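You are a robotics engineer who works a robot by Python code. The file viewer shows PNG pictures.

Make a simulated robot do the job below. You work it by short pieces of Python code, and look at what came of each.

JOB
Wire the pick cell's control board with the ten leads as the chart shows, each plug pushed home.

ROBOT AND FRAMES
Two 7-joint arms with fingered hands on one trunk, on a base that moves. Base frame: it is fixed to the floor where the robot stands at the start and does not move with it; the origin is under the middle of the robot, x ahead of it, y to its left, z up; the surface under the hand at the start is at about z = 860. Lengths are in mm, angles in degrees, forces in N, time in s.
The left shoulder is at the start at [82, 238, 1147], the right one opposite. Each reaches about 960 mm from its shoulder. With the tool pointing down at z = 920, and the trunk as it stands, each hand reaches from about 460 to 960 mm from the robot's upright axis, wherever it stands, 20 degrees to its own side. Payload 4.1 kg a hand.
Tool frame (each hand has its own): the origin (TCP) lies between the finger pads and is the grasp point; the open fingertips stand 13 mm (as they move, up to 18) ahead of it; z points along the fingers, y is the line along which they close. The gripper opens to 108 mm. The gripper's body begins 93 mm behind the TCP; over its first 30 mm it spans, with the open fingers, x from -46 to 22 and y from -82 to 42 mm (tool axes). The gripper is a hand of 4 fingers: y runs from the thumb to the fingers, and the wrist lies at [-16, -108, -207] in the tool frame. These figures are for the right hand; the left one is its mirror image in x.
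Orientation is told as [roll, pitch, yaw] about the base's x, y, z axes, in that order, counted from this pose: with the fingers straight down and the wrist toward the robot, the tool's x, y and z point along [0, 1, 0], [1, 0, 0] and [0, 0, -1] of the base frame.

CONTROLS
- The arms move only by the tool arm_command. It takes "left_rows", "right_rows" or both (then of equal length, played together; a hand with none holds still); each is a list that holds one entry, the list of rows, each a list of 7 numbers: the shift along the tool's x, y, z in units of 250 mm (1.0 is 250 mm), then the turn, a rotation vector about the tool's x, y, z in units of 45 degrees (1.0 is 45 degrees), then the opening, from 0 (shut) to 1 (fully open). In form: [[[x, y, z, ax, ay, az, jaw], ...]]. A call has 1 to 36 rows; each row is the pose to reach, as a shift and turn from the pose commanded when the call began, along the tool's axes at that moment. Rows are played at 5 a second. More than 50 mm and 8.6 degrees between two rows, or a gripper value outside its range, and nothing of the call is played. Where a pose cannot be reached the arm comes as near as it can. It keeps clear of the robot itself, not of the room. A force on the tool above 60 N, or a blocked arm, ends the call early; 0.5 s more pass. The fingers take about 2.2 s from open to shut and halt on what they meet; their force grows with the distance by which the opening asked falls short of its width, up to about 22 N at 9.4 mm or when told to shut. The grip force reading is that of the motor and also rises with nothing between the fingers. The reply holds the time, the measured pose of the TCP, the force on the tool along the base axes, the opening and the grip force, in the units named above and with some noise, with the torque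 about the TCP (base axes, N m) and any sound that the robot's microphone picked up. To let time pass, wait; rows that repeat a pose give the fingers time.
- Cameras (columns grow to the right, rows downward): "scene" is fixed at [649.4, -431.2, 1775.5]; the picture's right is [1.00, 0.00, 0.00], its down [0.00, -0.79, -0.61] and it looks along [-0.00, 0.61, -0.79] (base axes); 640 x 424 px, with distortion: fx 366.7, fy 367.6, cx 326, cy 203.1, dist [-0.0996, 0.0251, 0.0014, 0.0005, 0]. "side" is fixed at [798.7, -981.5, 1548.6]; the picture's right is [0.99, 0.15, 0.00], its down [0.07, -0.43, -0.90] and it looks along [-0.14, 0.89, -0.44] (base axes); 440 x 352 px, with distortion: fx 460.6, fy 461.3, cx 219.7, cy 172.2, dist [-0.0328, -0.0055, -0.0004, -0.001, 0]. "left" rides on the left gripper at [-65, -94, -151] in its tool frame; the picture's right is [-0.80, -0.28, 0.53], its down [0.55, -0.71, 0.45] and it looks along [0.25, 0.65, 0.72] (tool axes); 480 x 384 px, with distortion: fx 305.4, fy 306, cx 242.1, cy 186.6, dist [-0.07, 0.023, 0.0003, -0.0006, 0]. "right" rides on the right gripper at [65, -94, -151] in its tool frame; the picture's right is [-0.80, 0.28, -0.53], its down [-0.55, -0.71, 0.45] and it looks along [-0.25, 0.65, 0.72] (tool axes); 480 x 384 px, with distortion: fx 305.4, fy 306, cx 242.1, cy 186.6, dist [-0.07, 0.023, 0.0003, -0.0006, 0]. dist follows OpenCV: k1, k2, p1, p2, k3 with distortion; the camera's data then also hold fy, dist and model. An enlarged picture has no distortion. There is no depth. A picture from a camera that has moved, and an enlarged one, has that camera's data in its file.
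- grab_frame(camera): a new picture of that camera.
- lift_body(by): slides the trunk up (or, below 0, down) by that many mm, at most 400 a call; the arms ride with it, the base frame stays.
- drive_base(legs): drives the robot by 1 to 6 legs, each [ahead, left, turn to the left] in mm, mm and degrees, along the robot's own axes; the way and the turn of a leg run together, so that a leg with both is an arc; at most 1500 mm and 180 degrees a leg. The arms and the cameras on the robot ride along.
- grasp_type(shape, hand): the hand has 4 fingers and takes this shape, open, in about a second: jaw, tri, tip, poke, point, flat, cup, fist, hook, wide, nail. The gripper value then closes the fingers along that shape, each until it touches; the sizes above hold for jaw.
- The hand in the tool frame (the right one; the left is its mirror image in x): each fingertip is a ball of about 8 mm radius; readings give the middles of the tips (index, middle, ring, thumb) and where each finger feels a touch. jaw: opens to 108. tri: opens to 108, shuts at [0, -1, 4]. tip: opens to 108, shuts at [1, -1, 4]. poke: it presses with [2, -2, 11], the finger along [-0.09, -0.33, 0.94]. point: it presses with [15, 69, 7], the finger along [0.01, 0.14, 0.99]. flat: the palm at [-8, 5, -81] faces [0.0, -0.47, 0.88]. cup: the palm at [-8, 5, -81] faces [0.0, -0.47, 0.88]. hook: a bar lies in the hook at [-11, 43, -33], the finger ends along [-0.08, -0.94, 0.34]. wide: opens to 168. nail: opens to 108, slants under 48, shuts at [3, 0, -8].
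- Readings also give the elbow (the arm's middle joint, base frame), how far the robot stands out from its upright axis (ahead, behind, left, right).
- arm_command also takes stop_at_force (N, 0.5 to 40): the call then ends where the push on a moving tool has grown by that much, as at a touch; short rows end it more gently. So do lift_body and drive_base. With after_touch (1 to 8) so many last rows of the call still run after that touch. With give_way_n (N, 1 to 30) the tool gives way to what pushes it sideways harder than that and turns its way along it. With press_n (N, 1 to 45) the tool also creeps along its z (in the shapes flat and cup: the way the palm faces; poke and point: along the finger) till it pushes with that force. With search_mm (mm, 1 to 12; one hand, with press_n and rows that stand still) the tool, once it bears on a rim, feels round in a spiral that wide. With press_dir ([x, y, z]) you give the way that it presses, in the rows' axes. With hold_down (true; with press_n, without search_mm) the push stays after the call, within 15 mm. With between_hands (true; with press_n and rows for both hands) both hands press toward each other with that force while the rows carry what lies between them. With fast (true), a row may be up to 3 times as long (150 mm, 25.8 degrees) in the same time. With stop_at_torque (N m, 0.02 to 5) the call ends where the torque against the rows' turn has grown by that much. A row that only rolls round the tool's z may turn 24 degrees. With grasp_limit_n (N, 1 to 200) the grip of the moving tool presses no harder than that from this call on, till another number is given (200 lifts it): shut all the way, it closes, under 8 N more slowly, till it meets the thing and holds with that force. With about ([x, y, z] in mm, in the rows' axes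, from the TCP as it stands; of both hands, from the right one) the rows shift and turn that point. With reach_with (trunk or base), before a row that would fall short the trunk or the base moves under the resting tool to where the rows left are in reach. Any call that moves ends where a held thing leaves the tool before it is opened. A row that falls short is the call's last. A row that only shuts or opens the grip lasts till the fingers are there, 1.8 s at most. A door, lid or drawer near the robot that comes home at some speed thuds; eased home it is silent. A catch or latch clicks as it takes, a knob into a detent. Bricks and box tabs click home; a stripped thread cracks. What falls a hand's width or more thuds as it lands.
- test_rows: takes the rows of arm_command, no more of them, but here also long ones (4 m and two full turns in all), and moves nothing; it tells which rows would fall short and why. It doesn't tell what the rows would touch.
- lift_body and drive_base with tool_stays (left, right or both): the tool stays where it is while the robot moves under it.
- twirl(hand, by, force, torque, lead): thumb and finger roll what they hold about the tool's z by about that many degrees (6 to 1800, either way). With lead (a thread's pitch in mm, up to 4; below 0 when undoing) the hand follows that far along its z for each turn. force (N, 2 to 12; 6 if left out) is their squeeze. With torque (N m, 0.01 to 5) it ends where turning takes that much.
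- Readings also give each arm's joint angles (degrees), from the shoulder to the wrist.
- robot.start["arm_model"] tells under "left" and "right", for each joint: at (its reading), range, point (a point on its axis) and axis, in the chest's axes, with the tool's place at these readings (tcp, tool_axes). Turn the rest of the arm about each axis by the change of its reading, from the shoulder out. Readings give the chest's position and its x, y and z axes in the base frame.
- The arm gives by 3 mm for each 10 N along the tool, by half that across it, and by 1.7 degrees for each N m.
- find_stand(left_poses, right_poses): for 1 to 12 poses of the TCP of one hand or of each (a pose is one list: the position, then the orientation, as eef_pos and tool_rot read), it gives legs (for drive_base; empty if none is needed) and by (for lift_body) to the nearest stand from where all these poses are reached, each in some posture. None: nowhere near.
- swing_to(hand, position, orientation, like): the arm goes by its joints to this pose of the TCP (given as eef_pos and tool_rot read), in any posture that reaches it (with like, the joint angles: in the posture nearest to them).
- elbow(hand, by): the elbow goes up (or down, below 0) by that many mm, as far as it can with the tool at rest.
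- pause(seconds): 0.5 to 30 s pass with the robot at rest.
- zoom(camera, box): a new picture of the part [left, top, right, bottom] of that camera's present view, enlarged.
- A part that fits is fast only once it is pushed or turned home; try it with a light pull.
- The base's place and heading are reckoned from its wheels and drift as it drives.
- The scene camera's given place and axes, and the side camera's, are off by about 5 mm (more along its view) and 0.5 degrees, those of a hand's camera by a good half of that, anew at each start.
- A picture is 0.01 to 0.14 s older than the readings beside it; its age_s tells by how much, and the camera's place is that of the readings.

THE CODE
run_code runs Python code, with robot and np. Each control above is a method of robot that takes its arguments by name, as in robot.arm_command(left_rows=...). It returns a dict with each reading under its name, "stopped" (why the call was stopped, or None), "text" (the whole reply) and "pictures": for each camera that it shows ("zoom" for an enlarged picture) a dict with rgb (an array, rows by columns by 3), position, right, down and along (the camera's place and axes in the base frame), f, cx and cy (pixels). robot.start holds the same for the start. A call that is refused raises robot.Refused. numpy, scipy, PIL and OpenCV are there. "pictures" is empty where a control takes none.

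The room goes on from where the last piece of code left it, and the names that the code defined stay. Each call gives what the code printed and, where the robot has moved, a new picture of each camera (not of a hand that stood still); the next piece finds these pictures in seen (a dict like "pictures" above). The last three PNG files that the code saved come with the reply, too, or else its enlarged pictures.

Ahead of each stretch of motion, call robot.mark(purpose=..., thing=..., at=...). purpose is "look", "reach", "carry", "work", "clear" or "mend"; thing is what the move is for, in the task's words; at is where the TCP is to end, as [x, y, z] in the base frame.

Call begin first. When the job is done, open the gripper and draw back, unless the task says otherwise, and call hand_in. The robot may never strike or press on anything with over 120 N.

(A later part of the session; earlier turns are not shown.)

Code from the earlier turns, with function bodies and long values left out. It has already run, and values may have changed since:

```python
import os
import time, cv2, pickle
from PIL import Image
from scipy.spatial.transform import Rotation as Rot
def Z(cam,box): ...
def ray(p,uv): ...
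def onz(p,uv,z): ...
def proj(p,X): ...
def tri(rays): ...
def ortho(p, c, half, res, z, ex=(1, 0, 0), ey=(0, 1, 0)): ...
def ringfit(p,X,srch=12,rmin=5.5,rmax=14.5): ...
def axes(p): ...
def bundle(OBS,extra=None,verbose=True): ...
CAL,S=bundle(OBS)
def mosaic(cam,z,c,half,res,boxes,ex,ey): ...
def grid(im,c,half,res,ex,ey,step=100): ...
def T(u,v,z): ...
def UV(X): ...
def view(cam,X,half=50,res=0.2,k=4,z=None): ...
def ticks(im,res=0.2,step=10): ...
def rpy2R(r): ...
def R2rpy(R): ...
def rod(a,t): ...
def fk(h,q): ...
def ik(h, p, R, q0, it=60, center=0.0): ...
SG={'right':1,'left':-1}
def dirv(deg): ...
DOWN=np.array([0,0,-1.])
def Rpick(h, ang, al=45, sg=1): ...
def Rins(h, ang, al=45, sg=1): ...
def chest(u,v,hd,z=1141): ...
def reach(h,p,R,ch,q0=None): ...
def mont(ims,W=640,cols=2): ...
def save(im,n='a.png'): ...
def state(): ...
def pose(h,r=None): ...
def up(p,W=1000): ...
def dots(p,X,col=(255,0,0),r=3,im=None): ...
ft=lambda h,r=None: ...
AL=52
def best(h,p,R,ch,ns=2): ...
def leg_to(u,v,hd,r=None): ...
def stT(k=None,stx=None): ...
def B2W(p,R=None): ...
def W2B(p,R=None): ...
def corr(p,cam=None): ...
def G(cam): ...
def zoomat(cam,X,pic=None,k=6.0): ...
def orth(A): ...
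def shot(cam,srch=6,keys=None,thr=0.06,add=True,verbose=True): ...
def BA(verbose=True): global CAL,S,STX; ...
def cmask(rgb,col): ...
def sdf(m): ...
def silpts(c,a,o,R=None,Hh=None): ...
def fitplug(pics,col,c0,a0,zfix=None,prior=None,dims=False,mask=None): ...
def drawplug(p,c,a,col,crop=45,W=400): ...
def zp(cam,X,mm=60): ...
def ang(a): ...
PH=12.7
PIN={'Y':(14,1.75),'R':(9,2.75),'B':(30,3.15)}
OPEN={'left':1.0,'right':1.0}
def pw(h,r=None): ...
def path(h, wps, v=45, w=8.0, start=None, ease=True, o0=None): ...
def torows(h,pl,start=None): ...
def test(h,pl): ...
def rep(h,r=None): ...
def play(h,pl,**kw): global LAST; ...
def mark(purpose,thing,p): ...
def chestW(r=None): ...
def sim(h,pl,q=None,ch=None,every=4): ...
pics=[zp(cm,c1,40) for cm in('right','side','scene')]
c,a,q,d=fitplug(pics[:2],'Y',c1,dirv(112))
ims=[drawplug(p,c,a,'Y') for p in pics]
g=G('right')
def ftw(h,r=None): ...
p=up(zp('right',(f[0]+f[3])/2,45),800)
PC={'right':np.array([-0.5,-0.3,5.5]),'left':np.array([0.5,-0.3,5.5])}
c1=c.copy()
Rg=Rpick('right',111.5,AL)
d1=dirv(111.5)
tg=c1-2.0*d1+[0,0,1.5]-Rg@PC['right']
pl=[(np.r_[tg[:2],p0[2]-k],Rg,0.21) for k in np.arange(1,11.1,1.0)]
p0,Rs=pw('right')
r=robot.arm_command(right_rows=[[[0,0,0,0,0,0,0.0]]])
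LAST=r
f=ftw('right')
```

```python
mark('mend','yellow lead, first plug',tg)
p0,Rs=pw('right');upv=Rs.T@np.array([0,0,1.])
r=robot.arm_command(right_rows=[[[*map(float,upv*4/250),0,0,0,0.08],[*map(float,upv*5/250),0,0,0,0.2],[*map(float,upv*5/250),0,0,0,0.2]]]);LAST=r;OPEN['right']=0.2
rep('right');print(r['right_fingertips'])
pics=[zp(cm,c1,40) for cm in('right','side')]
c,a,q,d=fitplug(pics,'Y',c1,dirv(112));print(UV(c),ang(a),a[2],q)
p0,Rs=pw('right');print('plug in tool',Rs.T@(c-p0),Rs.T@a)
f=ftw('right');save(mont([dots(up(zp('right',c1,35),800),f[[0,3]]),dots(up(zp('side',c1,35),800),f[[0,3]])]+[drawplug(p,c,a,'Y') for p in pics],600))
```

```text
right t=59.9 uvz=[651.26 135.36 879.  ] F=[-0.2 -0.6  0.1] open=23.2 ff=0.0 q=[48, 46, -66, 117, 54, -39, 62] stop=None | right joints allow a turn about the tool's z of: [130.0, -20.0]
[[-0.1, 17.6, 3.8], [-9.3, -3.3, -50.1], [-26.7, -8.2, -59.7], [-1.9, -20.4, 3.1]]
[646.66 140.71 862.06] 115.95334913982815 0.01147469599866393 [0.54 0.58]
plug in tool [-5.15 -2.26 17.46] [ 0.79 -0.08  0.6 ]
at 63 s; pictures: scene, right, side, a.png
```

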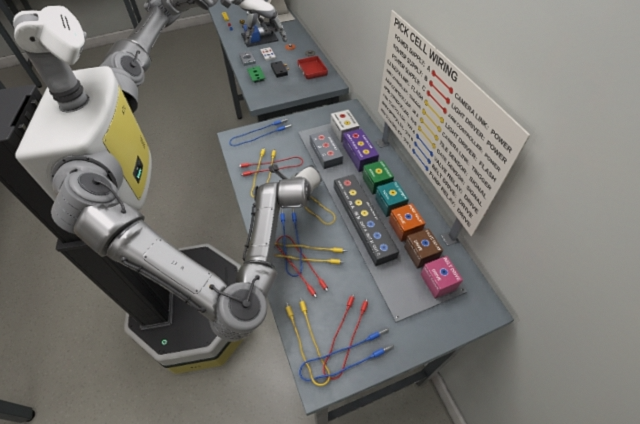

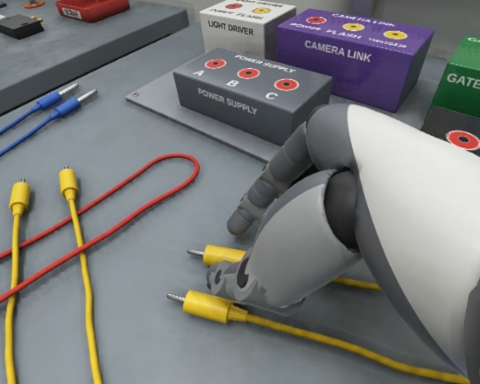

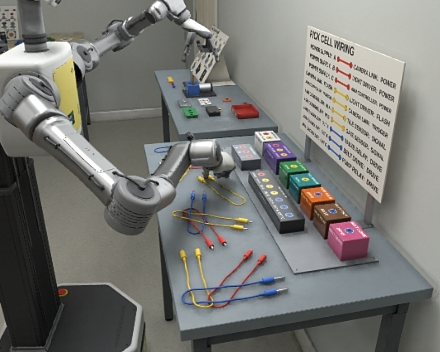

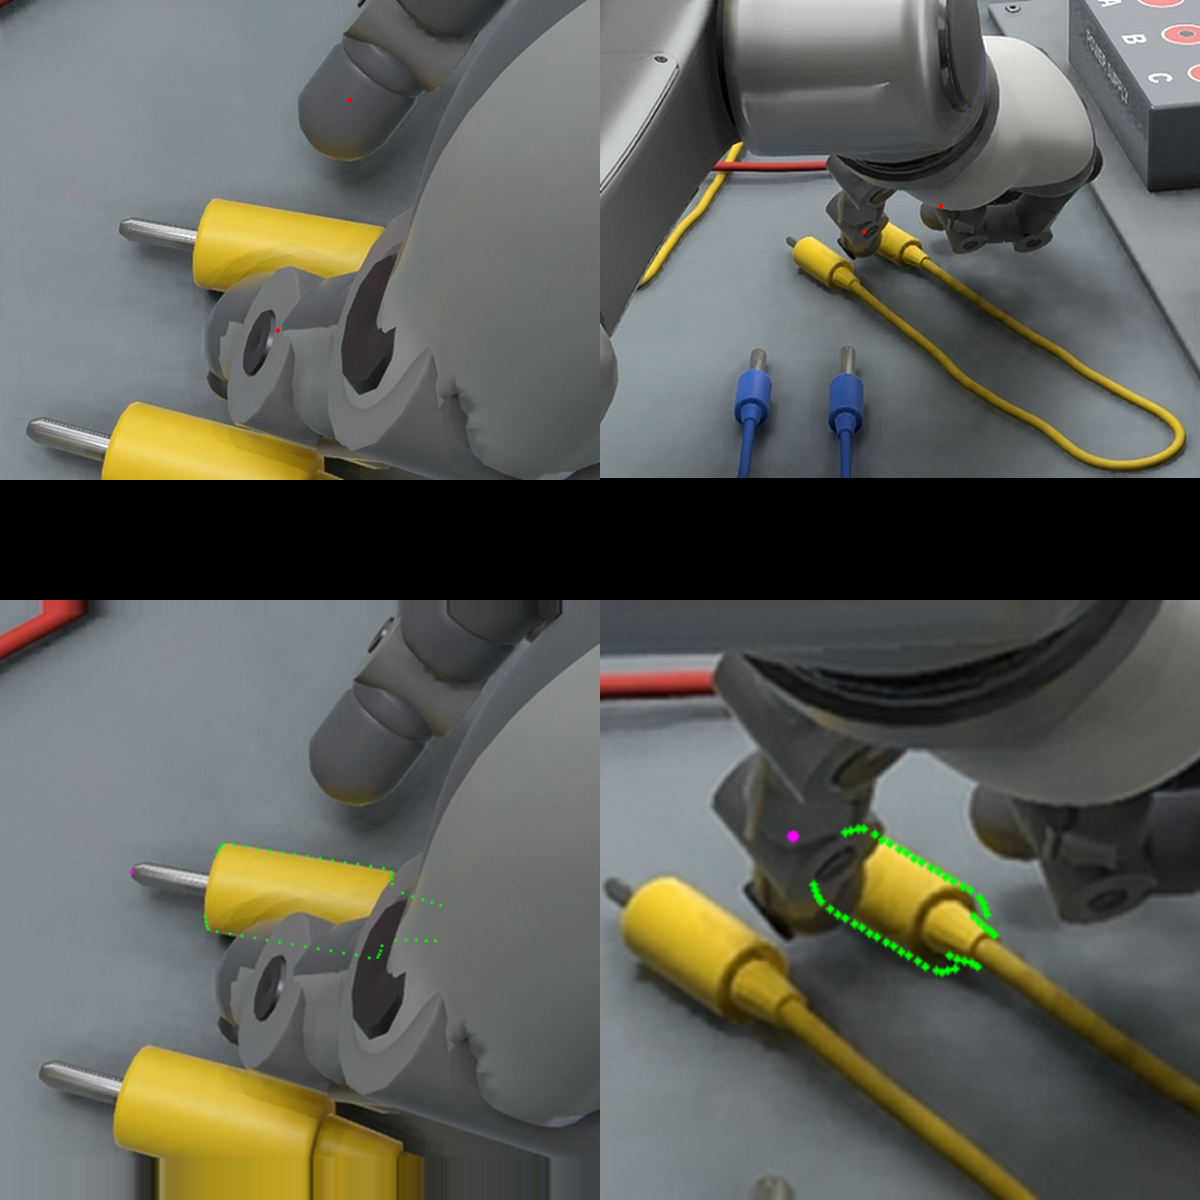

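```python
def rows_rel(h,lst):
    # lst: (world shift, open[, world rotvec deg])
    p0,Rs=pw(h);out=[]
    for x in lst:
        rv=Rs.T@np.array(x[2])/45 if len(x)>2 else np.zeros(3)
        out.append([*map(float,Rs.T@np.array(x[0],float)/250),*map(float,rv),float(x[1])])
    return out
def cmd(h,lst,down=None,**kw):
    global LAST
    if down is not None: kw['press_dir']=[float(x) for x in pw(h)[1].T@np.array(down,float)]
    r=robot.arm_command(**{h+'_rows':[rows_rel(h,lst)]},**kw);LAST=r;OPEN[h]=lst[-1][1];rep(h)
    return r
r=cmd('right',[((0,0,-2),0.2),((0,0,-4),0.2),((0,0,-5),0.2),((0,0,-5),0.2),((0,0,-5),0.2),((0,0,-5),0.2),((0,0,-5),0.2)],down=DOWN,press_n=3)
print(r['right_fingertips'],UV(ftw('right')[0]),UV(ftw('right')[3]))
f=ftw('right');save(mont([dots(up(zp('right',c1,35),800),f[[0,3]]),dots(up(zp('side',c1,35),800),f[[0,3]])],700))
```

```text
right t=66.3 uvz=[650.24 135.22 874.8 ] F=[-1.3 -0.4  2.2] open=22.2 ff=0.1 q=[48, 45, -66, 117, 54, -39, 62] stop=None | left_mean force: [-0.01, -0.29, 0.02] ; right_mean force: [-0.63, -0.72, 4.2] ; right_touch: [-, -, -, [-7.5, -21.3, 12.0]] ; right joints allow a turn about the tool's z of: [130.0, -20.0]
[[-0.1, 17.6, 3.8], [-9.1, -3.8, -51.6], [-26.7, -8.2, -59.7], [-0.7, -18.6, 3.0]] [665.78 143.76 871.68] [632.45 129.61 872.07]
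at 68 s; pictures: scene, right, side, a.png
```

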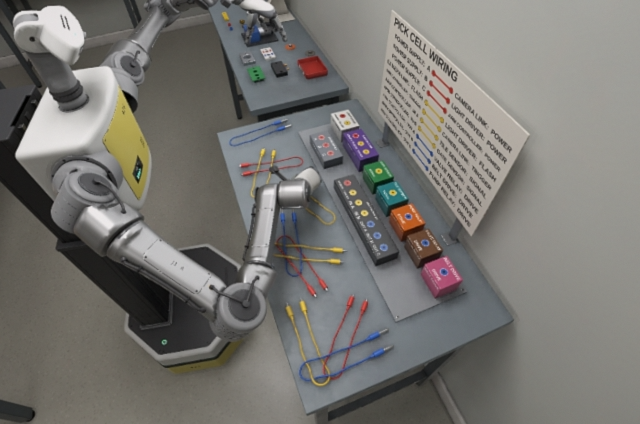

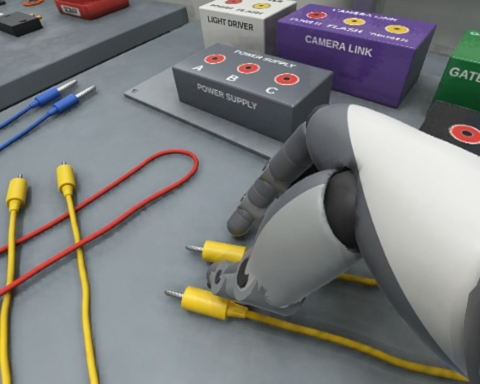

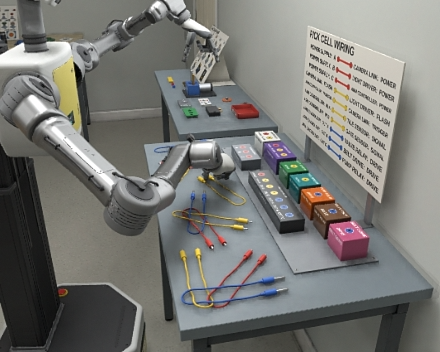

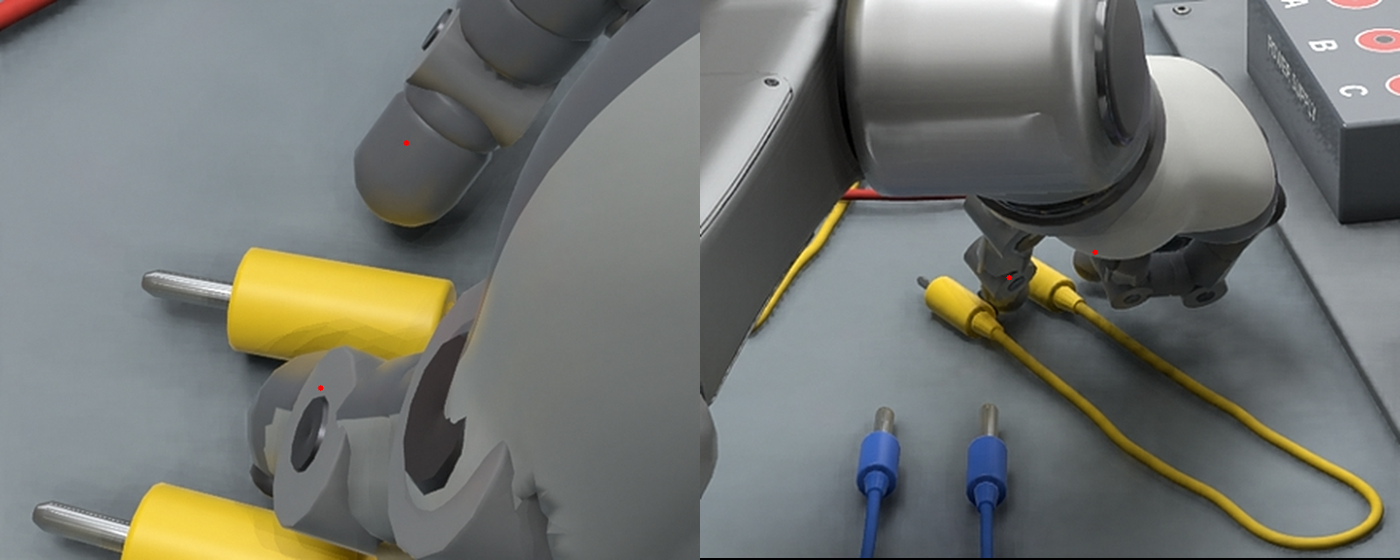

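```python
r=cmd('right',[((0,0,0),0.0)],down=DOWN,press_n=4,grasp_limit_n=6)
print(r['right_fingertips'],UV(ftw('right')[0]),UV(ftw('right')[3]))
f=ftw('right');save(mont([dots(up(zp('right',c1,35),800),f[[0,3]]),dots(up(zp('side',c1,35),800),f[[0,3]])],700))
```

```text
right t=71.2 uvz=[649.31 135.58 872.9 ] F=[0.6 0.8 4.5] open=8.9 ff=5.6 q=[48, 45, -66, 117, 54, -39, 61] stop=None | right_touch: [[0.3, 6.1, 5.1], -, -, [-2.6, -9.2, 7.1]] ; right joints allow a turn about the tool's z of: [130.0, -20.0]
[[0.9, 10.4, 4.6], [-9.1, -3.5, -58.5], [-26.6, -7.2, -67.4], [-0.5, -12.0, 3.1]] [657.69 142.68 869.8 ] [637.58 132.59 870.17]
at 72 s; pictures: scene, right, side, a.png
```

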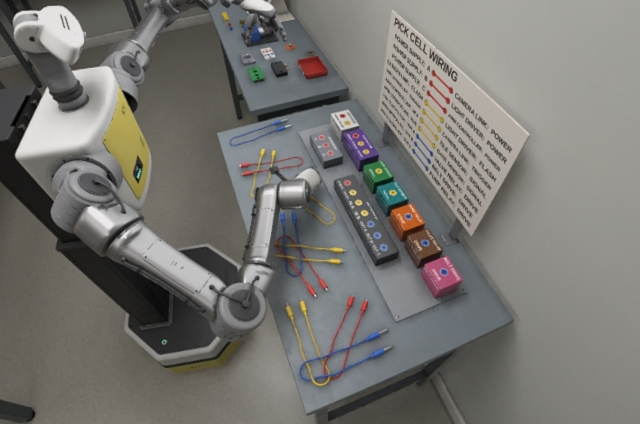

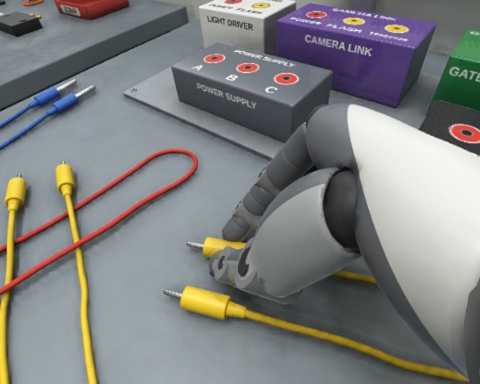

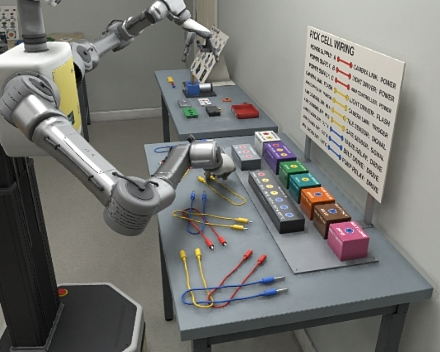

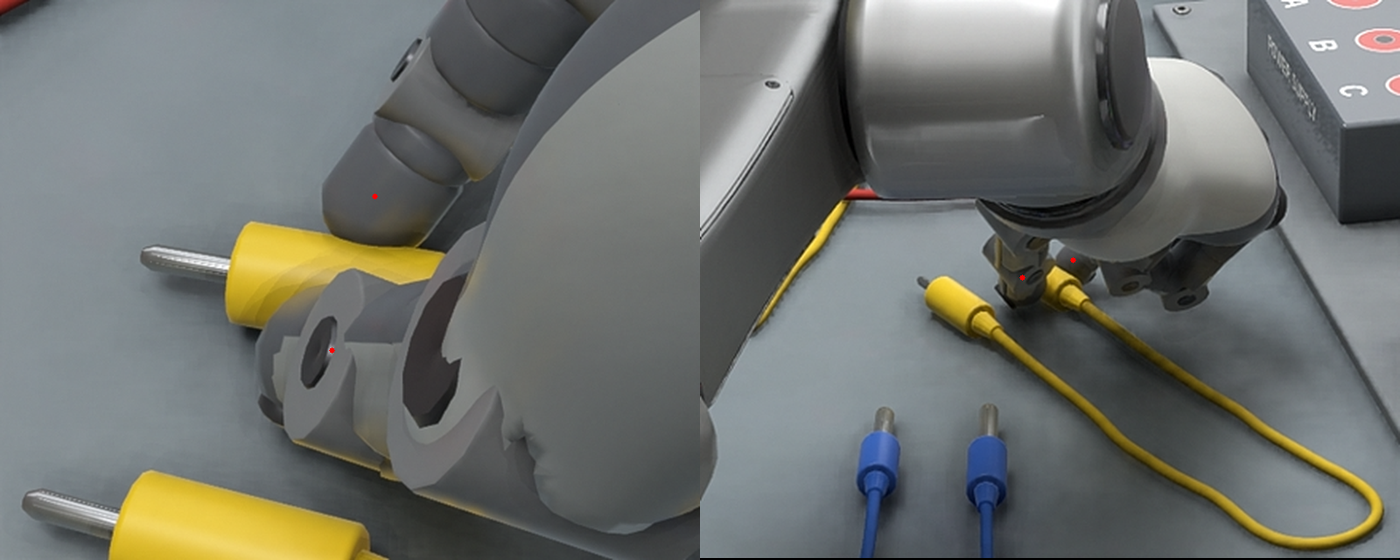

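```python
mark('carry','yellow lead, first plug',pw('right')[0]+[0,0,45])
r=cmd('right',[((0,0,z),0.0) for z in(4,10,18,28,38,45)])
print(r['right_fingertips'])
p0,Rs=pw('right');cg=p0+Rs@np.array([0,-1.5,8.0])
f=ftw('right');save(mont([dots(up(zp('right',cg,35),800),f[[0,3]]),dots(up(zp('side',cg,35),800),f[[0,3]])],700))
```

```text
right t=74.6 uvz=[650.73 136.75 917.8 ] F=[-0.6 -0.4  0.6] open=8.8 ff=3.2 q=[51, 47, -64, 120, 57, -42, 64] stop=None | right_touch: [[0.0, 6.6, 6.4], -, -, [-0.9, -6.5, 5.5]] ; right joints allow a turn about the tool's z of: [170.0, -20.0]
[[0.9, 10.4, 4.6], [-10.1, -4.3, -58.0], [-26.9, -6.3, -65.9], [-0.1, -12.8, 3.5]]
at 76 s; pictures: scene, right, side, a.png
```

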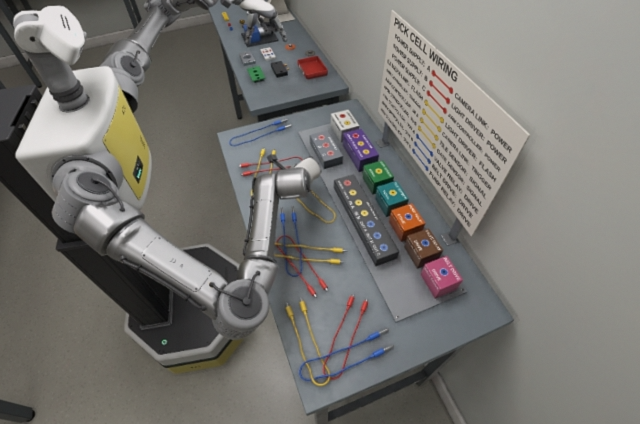

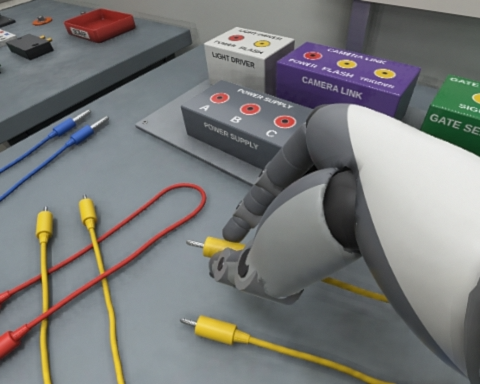

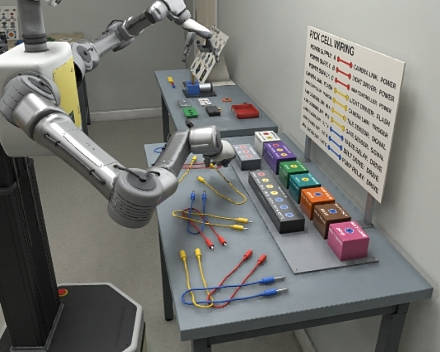

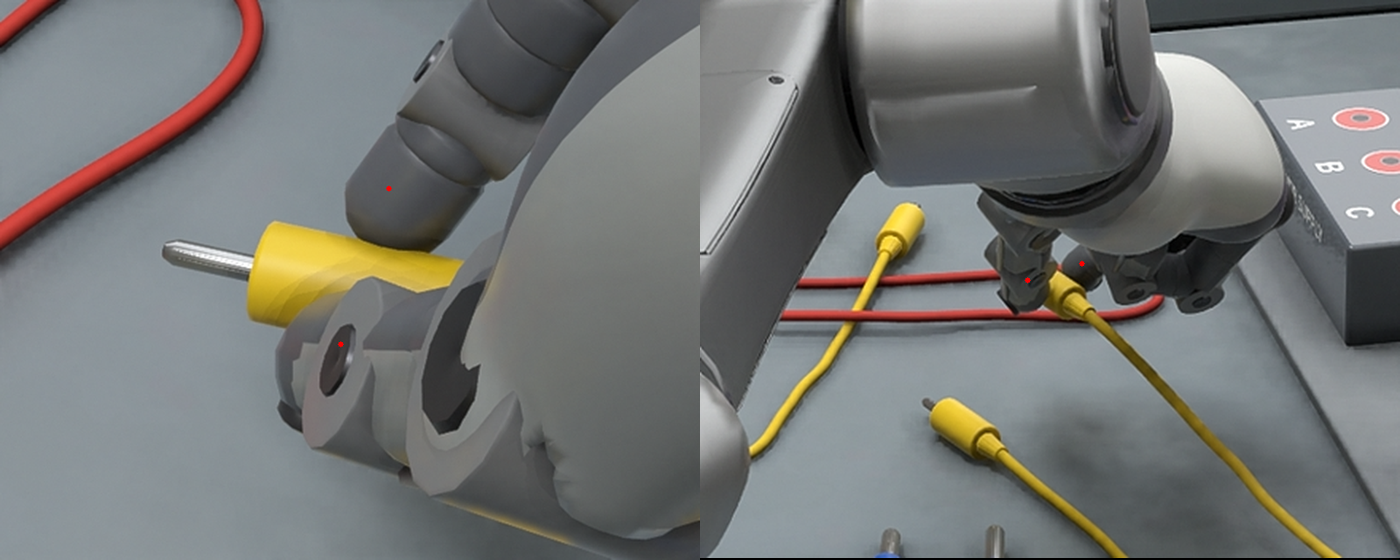

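```python
r=cmd('right',[((0,0,0),0.0)],grasp_limit_n=14)
print(r['right_fingertips'])
p0,Rs=pw('right');cg=p0+Rs@np.array([0,-1.5,8.0])
f=ftw('right');save(mont([dots(up(zp('right',cg,35),800),f[[0,3]]),dots(up(zp('side',cg,35),800),f[[0,3]])],700))
```

```text
right t=78.5 uvz=[650.82 136.71 917.6 ] F=[0.3 0.7 0. ] open=8.8 ff=6.4 q=[51, 47, -64, 120, 57, -42, 64] stop=None | left_mean force: [0.08, -0.09, -0.06] ; right_mean force: [0.36, -0.07, -0.25] ; right joints allow a turn about the tool's z of: [170.0, -20.0]
[[2.1, 4.6, 1.7], [-9.8, -3.1, -62.7], [-26.6, -4.6, -68.9], [0.4, -8.3, 1.5]]
at 80 s; pictures: scene, right, side, a.png
```

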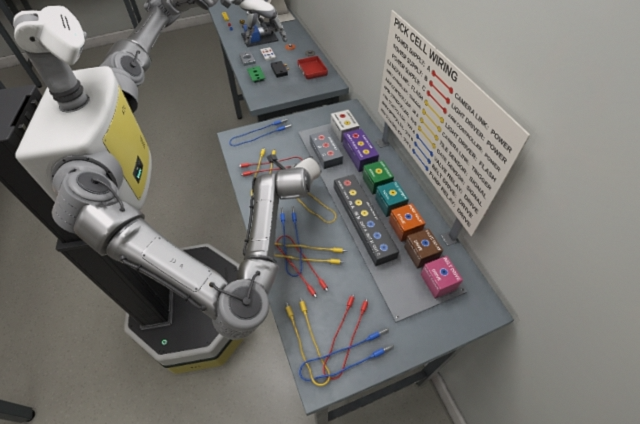

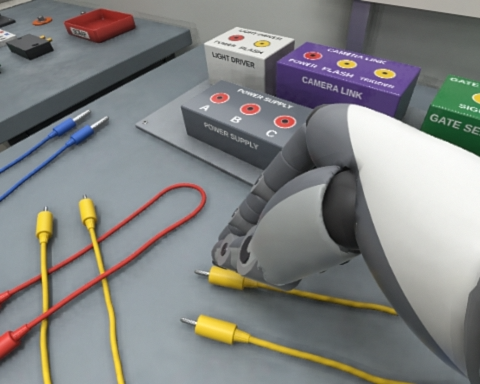

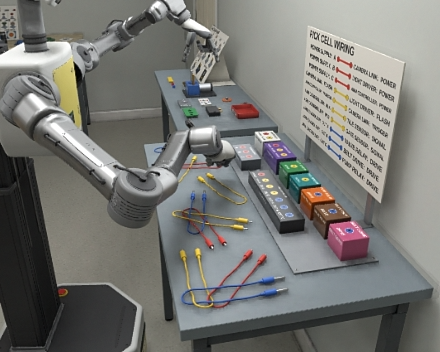

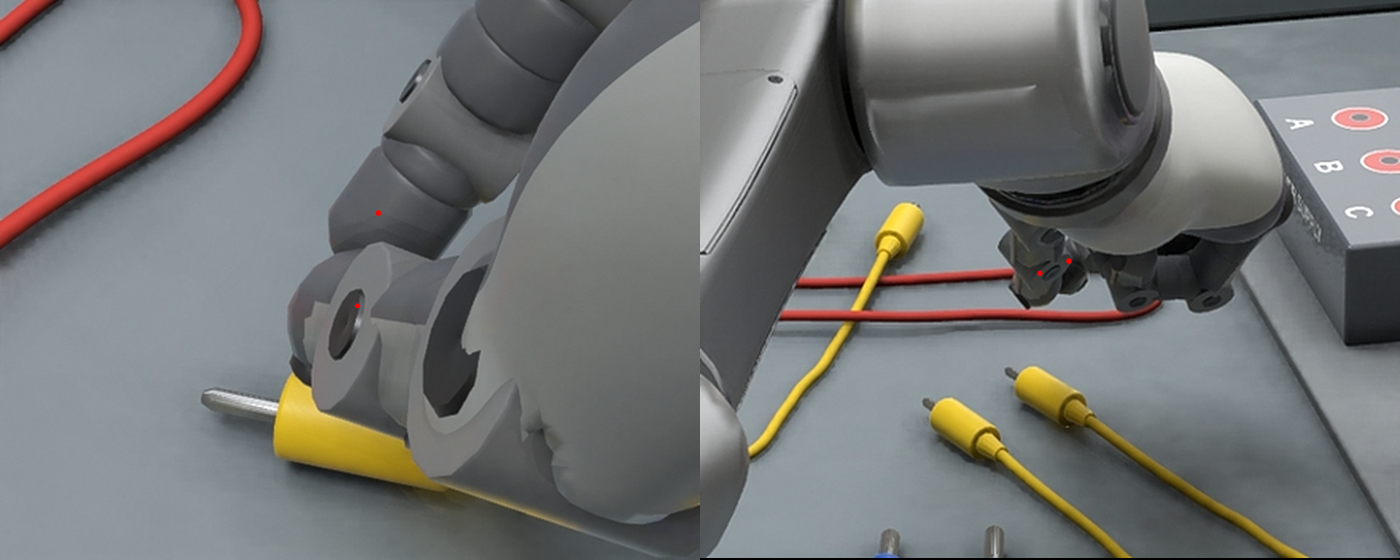

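```python
ZOBS=[(0,906.3,0.4)]
shot('right',8,thr=0.1);BA()
ZP=866.8
def meas(col,u,v,an,cams=('right','left','scene','side'),free=False,show=True,mm=45):
    c0=T(u,v,ZP);pics=[p for p in (zp(cm,c0,mm) for cm in cams) if p is not None]
    pics=[p for p in pics if cv2.getRectSubPix(cmask(p['rgb'],col).astype(np.float32),(41,41),tuple(map(float,proj(p,c0)))).mean()>0.03]
    c,a,q,d=fitplug(pics,col,c0,dirv(an),zfix=None if free else ZP)
    print('plug',UV(c),'ang %.1f'%ang(a),'az %.2f'%a[2],dict(zip([p['cam'] for p in pics],np.round(q,2))))
    if show: save(mont([drawplug(p,c,a,col) for p in pics],400,min(4,len(pics))),'m.png')
    return c,ang(a)
c1,a1=meas('Y',649,133,114,cams=('right','side'),free=True)
c2,a2=meas('Y',615,126,112,cams=('right','side'),free=True,show=False)
```

```text
right {'PS_A': (1.7, 1.7), 'PS_B': (1.8, 1.5), 'PS_C': (1.8, 1.2), 'LD_P': (3.1, 2.7), 'LD_F': (3.3, 2.5), 'CL_P': (3.3, 1.7), 'CL_F': (3.3, 1.4), 'CL_T': (3.4, 1.1)}
rms 0.44 z [906.19 926.27] 0.38856088511923587 pitch 42.061
scene [ 1.92 -6.15  0.75 -0.03  0.3  -0.07] [1.76 1.51 3.13 0.07 0.09 0.1 ]
side [-1.32  0.48  3.14  0.1  -0.08 -0.01] [2.22 1.41 4.19 0.05 0.09 0.11]
left [-2.94 -0.95 -3.33 -0.    0.03 -0.14] [1.31 1.05 0.98 0.1  0.1  0.08]
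right [ 3.55  2.56 -3.57  0.02  0.12 -0.3 ] [1.11 0.96 0.84 0.07 0.09 0.09]
stand [0.62 1.94 0.2 ] [0.83 1.24 0.07]
last shot noise [ 0.05  0.27  0.18 -0.04 -0.01  0.03]
plug [649.26 143.59 866.01] ang 113.7 az 0.02 {'right': np.float64(0.87), 'side': np.float64(0.85)}
plug [615.52 125.32 866.32] ang 111.4 az -0.01 {'right': np.float64(0.92), 'side': np.float64(0.79)}
at 88 s; pictures: m.png
```

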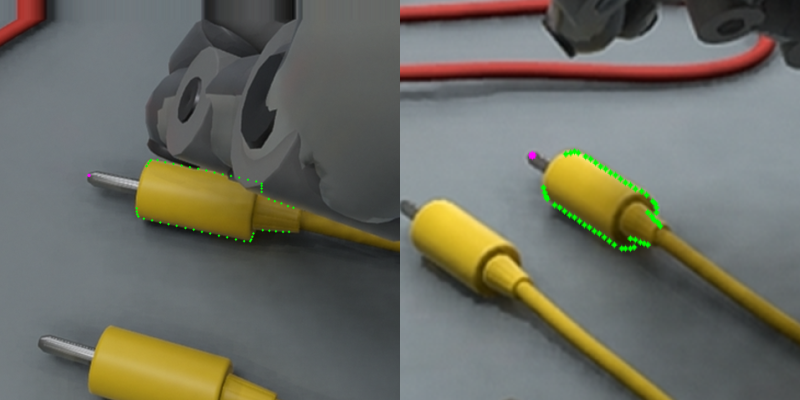

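```python
ZP=866.4
PC={'right':np.array([-0.4,-0.8,6.0]),'left':np.array([0.4,-0.8,6.0])}
def grasp_pose(h,c,an,al=None,sg=1,back=2.5,roll=3.5):
    R=Rpick(h,an,al or AL,sg);ax=np.cross(R[:,1],DOWN);R=rod(ax/np.linalg.norm(ax),np.radians(roll))@R
    p=np.r_[c[:2],868.9]-back*dirv(an)-R@PC[h]
    return p,R
def touch(h): 
    t=LAST.get(h+'_touch');print('tips',LAST[h+'_fingertips'][0],LAST[h+'_fingertips'][3],'touch',t)
def down_close(h,tg,Rg,op=0.2,lim=6.5,press=4):
    p0=pw(h)[0]
    pl=path(h,[(np.r_[tg[:2],tg[2]+min(16,p0[2]-tg[2]-2)],Rg,op),(tg+[0,0,3],Rg,op)],v=14)
    r=play(h,pl);e=tg-pw(h)[0];print('err',UV(e))
    r=cmd(h,[((e[0],e[1],e[2]*.6),op)]+[((e[0],e[1],e[2]),op)]*3,down=DOWN,press_n=press)
    r=cmd(h,[((0,0,0),0.0)],down=DOWN,press_n=press,grasp_limit_n=lim);touch(h)
tg,Rg=grasp_pose('right',c1,a1);print(UV(tg))
mark('mend','yellow lead, first plug',tg)
r=cmd('right',[((0,0,0),0.2)])
down_close('right',tg,Rg)
mark('carry','yellow lead, first plug',pw('right')[0]+[0,0,30])
r=cmd('right',[((0,0,z),0.0) for z in(4,11,20,30)]);touch('right')
def hv(h,cams=('side',),mm=35):
    p0,Rs=pw(h);cg=p0+Rs@np.array([0,0,6.0]);ps=[zp(c,cg,mm) for c in (h,)+tuple(cams)]
    ps=[p for p in ps if p is not None];save(mont([p['rgb'] for p in ps],600,len(ps)),'h.png');return ps
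ps=hv('right')
```

```text
[652.63 138.65 873.82]
right t=89.2 uvz=[650.78 135.79 917.6 ] F=[0.  0.3 0. ] open=21.0 ff=0.1 q=[51, 47, -64, 120, 57, -42, 64] stop=None | left_mean force: [0.02, 0.01, -0.16] ; right_mean force: [0.28, 0.03, -0.07] ; right joints allow a turn about the tool's z of: [170.0, -20.0]
right t=90.3 uvz=[651.87 135.58 876.  ] F=[-0.3  0.1 -0.3] open=21.0 ff=0.1 q=[52, 45, -67, 115, 62, -40, 58] stop=None | right joints allow a turn about the tool's z of: [170.0, -20.0]
err [ 0.76  3.07 -2.18]
right t=91.8 uvz=[653.   138.47 872.7 ] F=[ 0.5 -1.1  5. ] open=20.2 ff=0.0 q=[51, 45, -67, 115, 62, -40, 58] stop=None | left_mean force: [0.0, 0.31, -0.01] ; right_mean force: [0.98, -0.86, 5.08] ; right_touch: [[-4.6, 18.3, 11.5], -, -, -] ; right joints allow a turn about the tool's z of: [170.0, -20.0]
right t=93.4 uvz=[652.76 139.53 873.7 ] F=[0.6 0.6 2.8] open=7.8 ff=6.0 q=[51, 44, -67, 114, 62, -40, 58] stop=None | right_touch: [[-0.7, 8.1, 7.5], -, -, [0.3, -6.6, 5.1]] ; right joints allow a turn about the tool's z of: [170.0, -20.0]
tips [0.9, 11.2, 4.4] [0.8, -11.7, 2.4] touch [[-0.7, 8.1, 7.5], None, None, [0.3, -6.6, 5.1]]
right t=94.8 uvz=[653.16 141.09 900.9 ] F=[ 0.3  0.  -0.1] open=7.6 ff=3.0 q=[53, 46, -65, 117, 63, -42, 60] stop=None | right_touch: [[-0.3, 5.8, 5.7], -, -, [-0.9, -5.5, 5.2]] ; right joints allow a turn about the tool's z of: [130.0, -20.0]
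tips [1.5, 11.5, 4.0] [0.3, -12.8, 2.9] touch [[-0.3, 5.8, 5.7], None, None, [-0.9, -5.5, 5.2]]
at 96 s; pictures: scene, right, side, h.png
```

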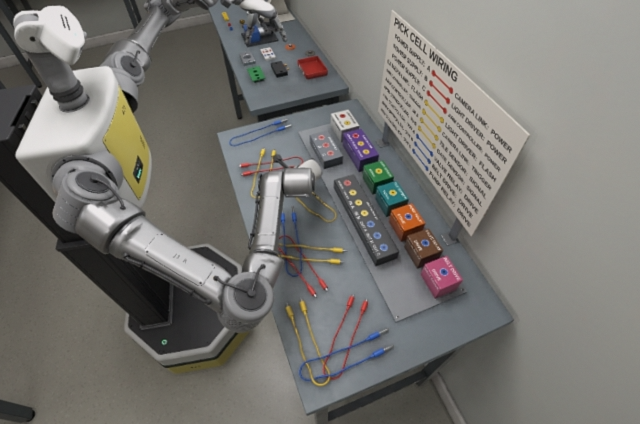

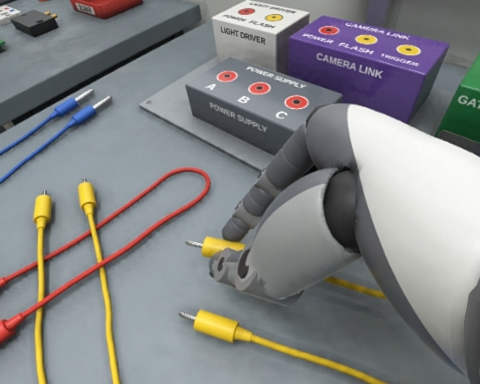

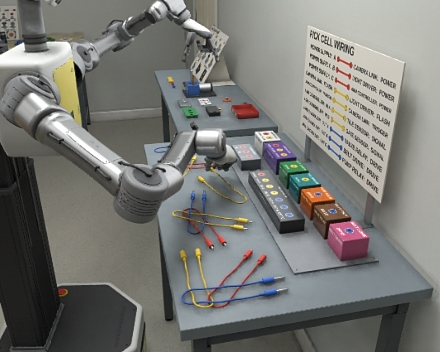

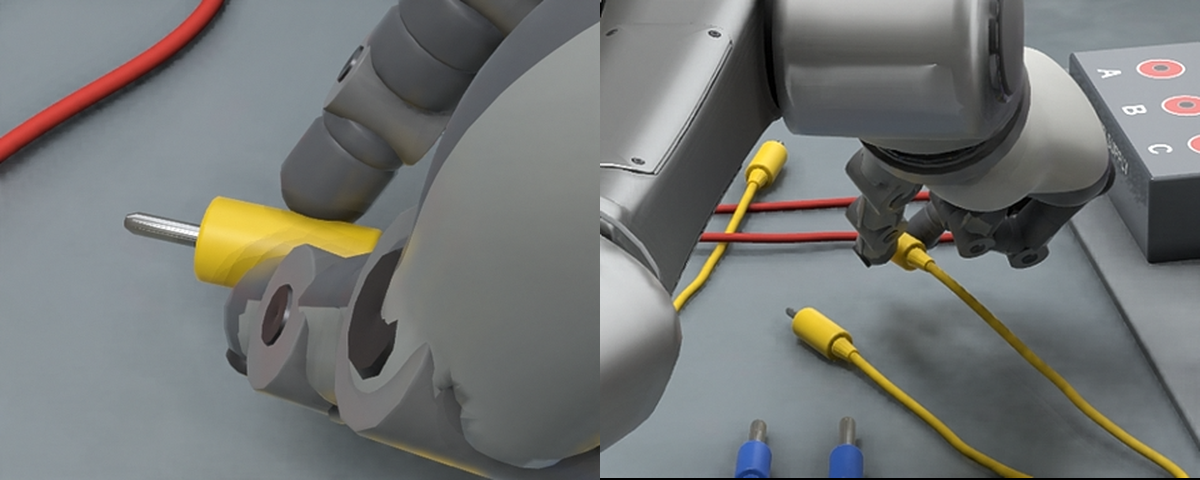

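```python
def a_nom(h,al=None,sg=1): al=np.radians(al or AL);return np.array([SG[h]*sg*np.sin(al),0,np.cos(al)])
HOLD={}
HOLD['right']=dict(col='Y',a=a_nom('right'),c=np.array([-0.5,0,5.5])+2.5*a_nom('right'))
def ins_pose(h,k,an,hgt,sg=1):
    # tool pose with the plug upright, pin tip hgt above socket k
    Hd=HOLD[h];R=Rins(h,an,AL,sg);aw=R@Hd['a'];ax=np.cross(aw,DOWN);s=np.linalg.norm(ax)
    if s>1e-6: R=rod(ax/s,np.arctan2(s,aw@DOWN))@R
    tip=Hd['c']+Hd['a']*(PH+PIN[Hd['col']][0])
    return S[k]+[0,0,hgt]-R@tip,R
def slerp(A,B,t): return A@Rot.from_rotvec(t*Rot.from_matrix(A.T@B).as_rotvec()).as_matrix()
ph,Ri=ins_pose('right','AC_T',-40,14);p0,Rs=pw('right')
mid=p0+(ph-p0)*0.45;mid[2]=ph[2]+30
pl=path('right',[(mid,slerp(Rs,Ri,.5)),(ph+[0,0,18]+(p0-ph)*[.05,.05,0],slerp(Rs,Ri,.95)),(ph,Ri)],v=30,w=7)
print(len(pl),test('right',pl).split('\n')[0])
mark('carry','yellow lead to ARM CONTROLLER: TRIGGER',ph)
r=play('right',pl);touch('right');print('err',UV(ph-pw('right')[0]))
ps=hv('right',('scene','side'),40)
```

```text
15 every row is in reach
right t=99.2 uvz=[660.47 132.03 921.6 ] F=[-0.4  0.1  0.8] open=0.0 ff=2.5 q=[56, 47, -65, 119, 61, -47, 60] stop=stopped in row 3 (right hand): the held thing left the tool; the commanded pose is now the measured one | right joints allow a turn about the tool's z of: [130.0, -200.0] ; stopped in row 3 (right hand): the held thing left the tool; the commanded pose is now the measured one
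tips [1.5, 7.7, 5.7] [0.7, -6.6, 3.1] touch None
err [ 130.3  -126.63   30.78]
at 101 s; pictures: scene, right, side, h.png
```

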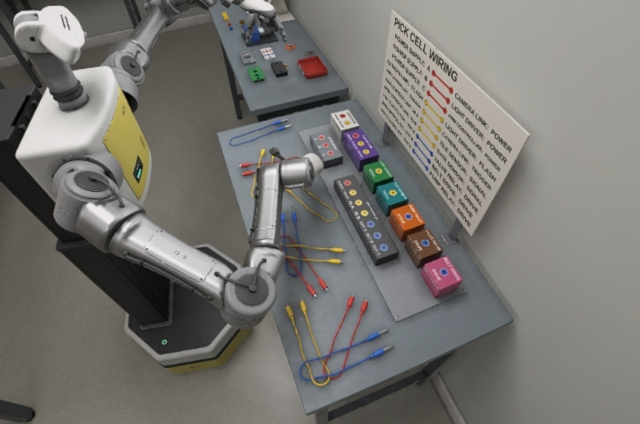

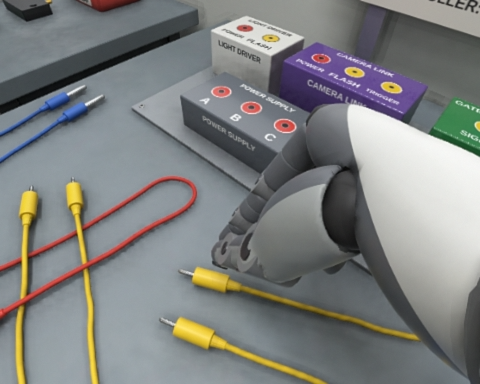

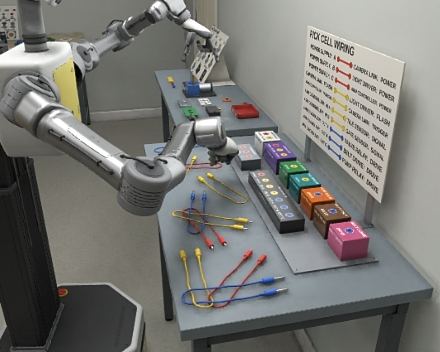

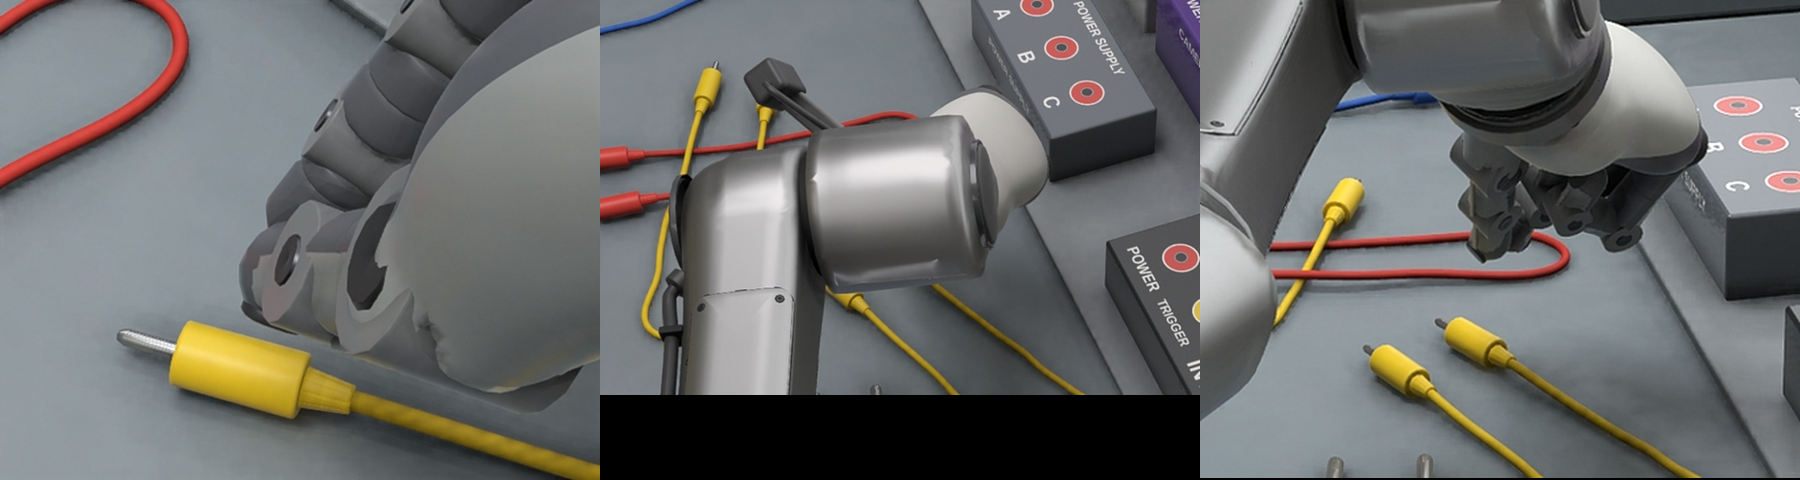

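```python
mark('mend','yellow lead, first plug',pw('right')[0])
r=robot.grasp_type(shape='nail',hand='right');LAST=r;print(r['right_fingertips'],r['right_opening'])
r=cmd('right',[((0,0,0),0.22)]);print(r['right_fingertips'])
f=ftw('right');cg=(f[0]+f[3])/2
ps=[up(zp(c,cg,35),800) for c in('right','side')];save(mont([dots(p,f[[0,3]]) for p in ps],800),'h.png')
```

```text
[[-0.3, 59.5, 3.8], [-9.4, -5.4, -50.6], [-27.0, -7.7, -60.7], [-6.6, -57.0, 3.3]] 103.1
right t=104.5 uvz=[659.8  131.97 920.8 ] F=[-0.8  0.1  0.2] open=25.7 ff=0.2 q=[56, 47, -65, 119, 61, -46, 60] stop=None | left_mean force: [0.21, 0.08, 0.06] ; right_mean force: [-0.01, -0.01, -0.02] ; right joints allow a turn about the tool's z of: [130.0, -200.0]
[[1.9, 19.8, -8.3], [-9.4, -5.4, -50.6], [-27.2, -8.0, -60.0], [0.2, -21.3, -9.3]]
at 106 s; pictures: scene, right, side, h.png
```

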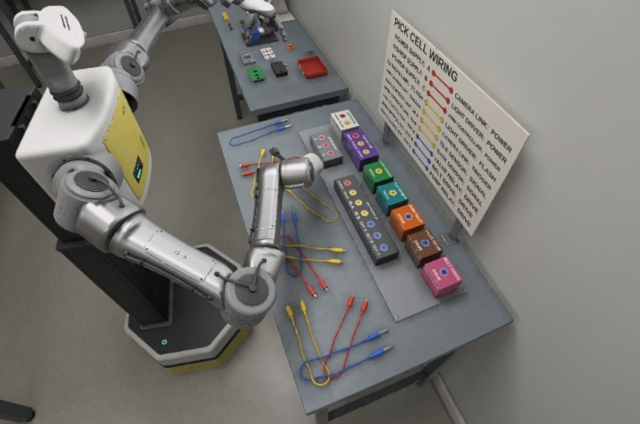

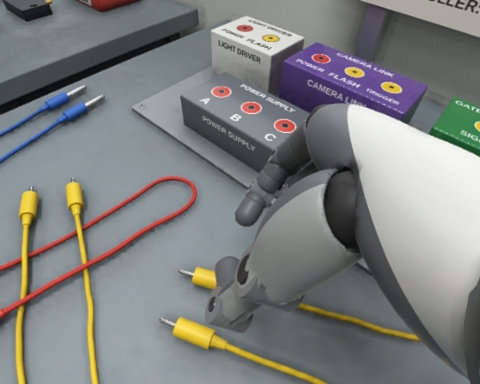

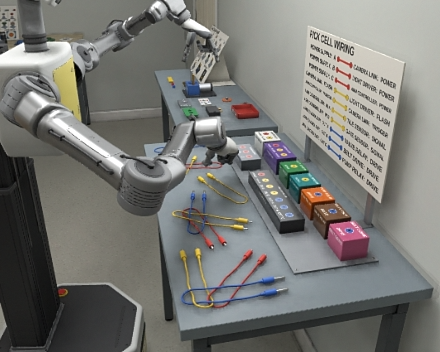

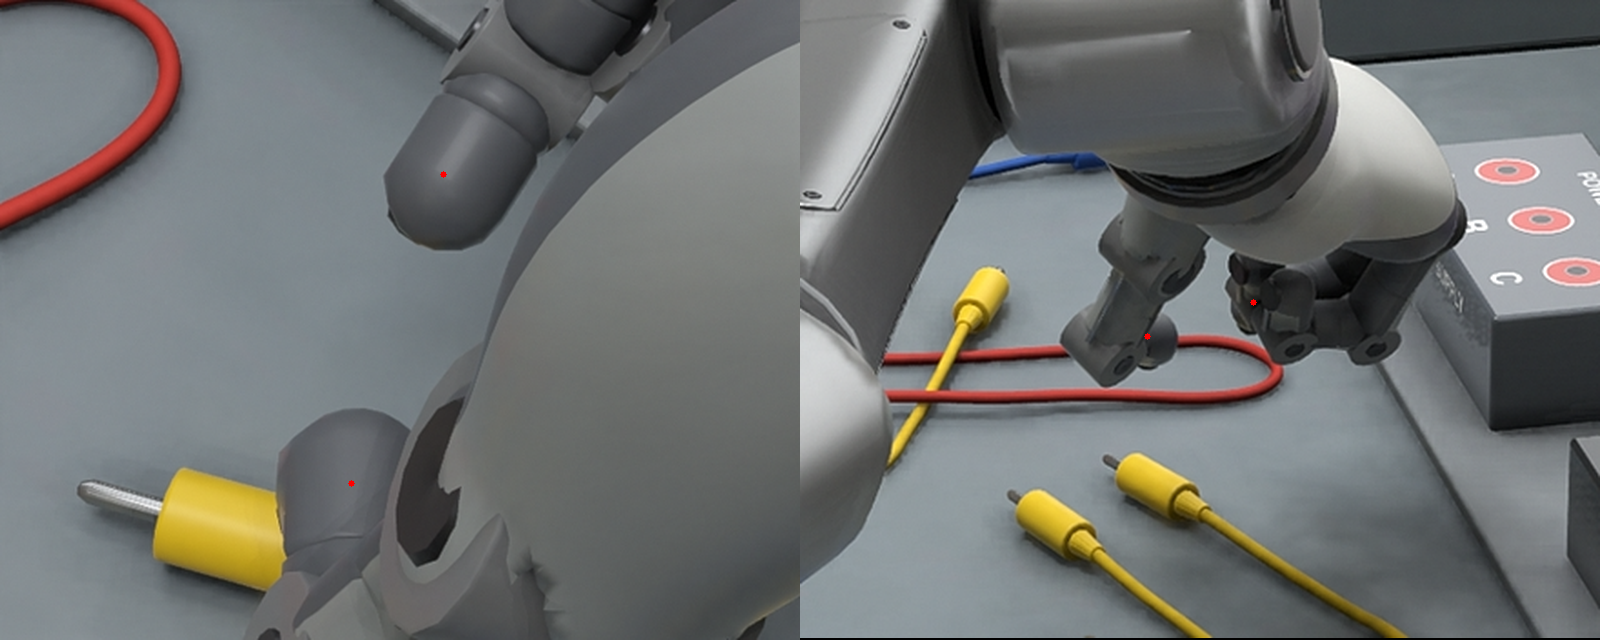

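```python
import glob
fs=sorted(glob.glob('*'),key=os.path.getmtime);print(len(fs));print(fs[-135:])
im=Image.open([f for f in fs if f.endswith('zoom.png')][-1]);print(im.info)
```

```text
8
['now.json', 'printed.txt', 'c.png', 'b.png', 'a.png', 'm.png', 'h.png', 'pics']
Traceback (most recent call last):
  File "code32", line 4, in <module>
    im=Image.open([f for f in fs if f.endswith('zoom.png')][-1]);print(im.info)
                  ~~~~~~~~~~~~~~~~~~~~~~~~~~~~~~~~~~~~~~~~~^^^^
IndexError: list index out of range
at 106 s; pictures: none, as the robot has not moved
```

```python
fs=sorted(glob.glob('pics/*'));print(len(fs));print([os.path.basename(f) for f in fs[-115:]])
im=Image.open([f for f in fs if f.endswith('zoom.png')][-1]);print(im.info)
```

```text
670
['258_side.png', '259_zoom.json', '259_zoom.png', '260_left.json', '260_left.png', '260_right.json', '260_right.png', '260_scene.json', '260_scene.png', '260_side.json', '260_side.png', '262_right.json', '262_right.png', '263_zoom.json', '263_zoom.png', '264_side.json', '264_side.png', '265_zoom.json', '265_zoom.png', '266_left.json', '266_left.png', '266_right.json', '266_right.png', '266_scene.json', '266_scene.png', '266_side.json', '266_side.png', '267_right.json', '267_right.png', '268_zoom.json', '268_zoom.png', '269_zoom.json', '269_zoom.png', '270_zoom.json', '270_zoom.png', '271_zoom.json', '271_zoom.png', '272_zoom.json', '272_zoom.png', '273_zoom.json', '273_zoom.png', '274_zoom.json', '274_zoom.png', '275_zoom.json', '275_zoom.png', '276_zoom.json', '276_zoom.png', '277_right.json', '277_right.png', '278_zoom.json', '278_zoom.png', '279_side.json', '279_side.png', '280_zoom.json', '280_zoom.png', '281_right.json', '281_right.png', '282_zoom.json', '282_zoom.png', '283_side.json', '283_side.png',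 '284_zoom.json', '284_zoom.png', '290_right.json', '290_right.png', '291_zoom.json', '291_zoom.png', '292_side.json', '292_side.png', '293_zoom.json', '293_zoom.png', '294_left.json', '294_left.png', '294_right.json', '294_right.png', '294_scene.json', '294_scene.png', '294_side.json', '294_side.png', '297_right.json', '297_right.png', '298_zoom.json', '298_zoom.png', '299_scene.json', '299_scene.png', '300_zoom.json', '300_zoom.png', '301_side.json', '301_side.png', '302_zoom.json', '302_zoom.png', '303_left.json', '303_left.png', '303_right.json', '303_right.png', '303_scene.json', '303_scene.png', '303_side.json', '303_side.png', '306_right.json', '306_right.png', '307_zoom.json', '307_zoom.png', '308_side.json', '308_side.png', '309_zoom.json', '309_zoom.png', '310_left.json', '310_left.png', '310_right.json', '310_right.png', '310_scene.json', '310_scene.png', '310_side.json', '310_side.png']
{}
at 106 s; pictures: none, as the robot has not moved
```

```python
import json
print(open('pics/291_zoom.json').read())
ims=[]
for f in fs:
    n=int(os.path.basename(f)[:3])
    if f.endswith('.png') and 244<=n<=297 and ('right' in f or 'zoom' in f):
        j=json.load(open(f[:-3]+'json'));im=np.array(Image.open(f).convert('RGB'))
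        if im.shape[:2]!=(384,480): continue
        if n in range(267,285): continue
        p=dict(rgb=im,position=np.zeros(3),right=np.array([1.,0,0]),down=np.array([0,1.,0]),along=np.array([0,0,1.]),f=j['f'],cx=j['cx'],cy=j['cy'])
        o=ortho(p,(-10,38),28,0.14,186,(1,0,0),(0,-1,0));o=ticks(o,0.14,5).copy();cv2.putText(o,os.path.basename(f),(5,20),0,.6,(255,255,255),2);ims.append(o)
save(mont(ims,400,4))
```

```text
{"position": [527.1, 277.3, 1064.7], "right": [0.8731, -0.4795, -0.0879], "down": [-0.4158, -0.6384, -0.6477], "along": [0.2545, 0.6021, -0.7568], "f": 1043.0, "cx": 293.8, "cy": -13.1, "age_s": 0.123}
at 106 s; pictures: a.png
```

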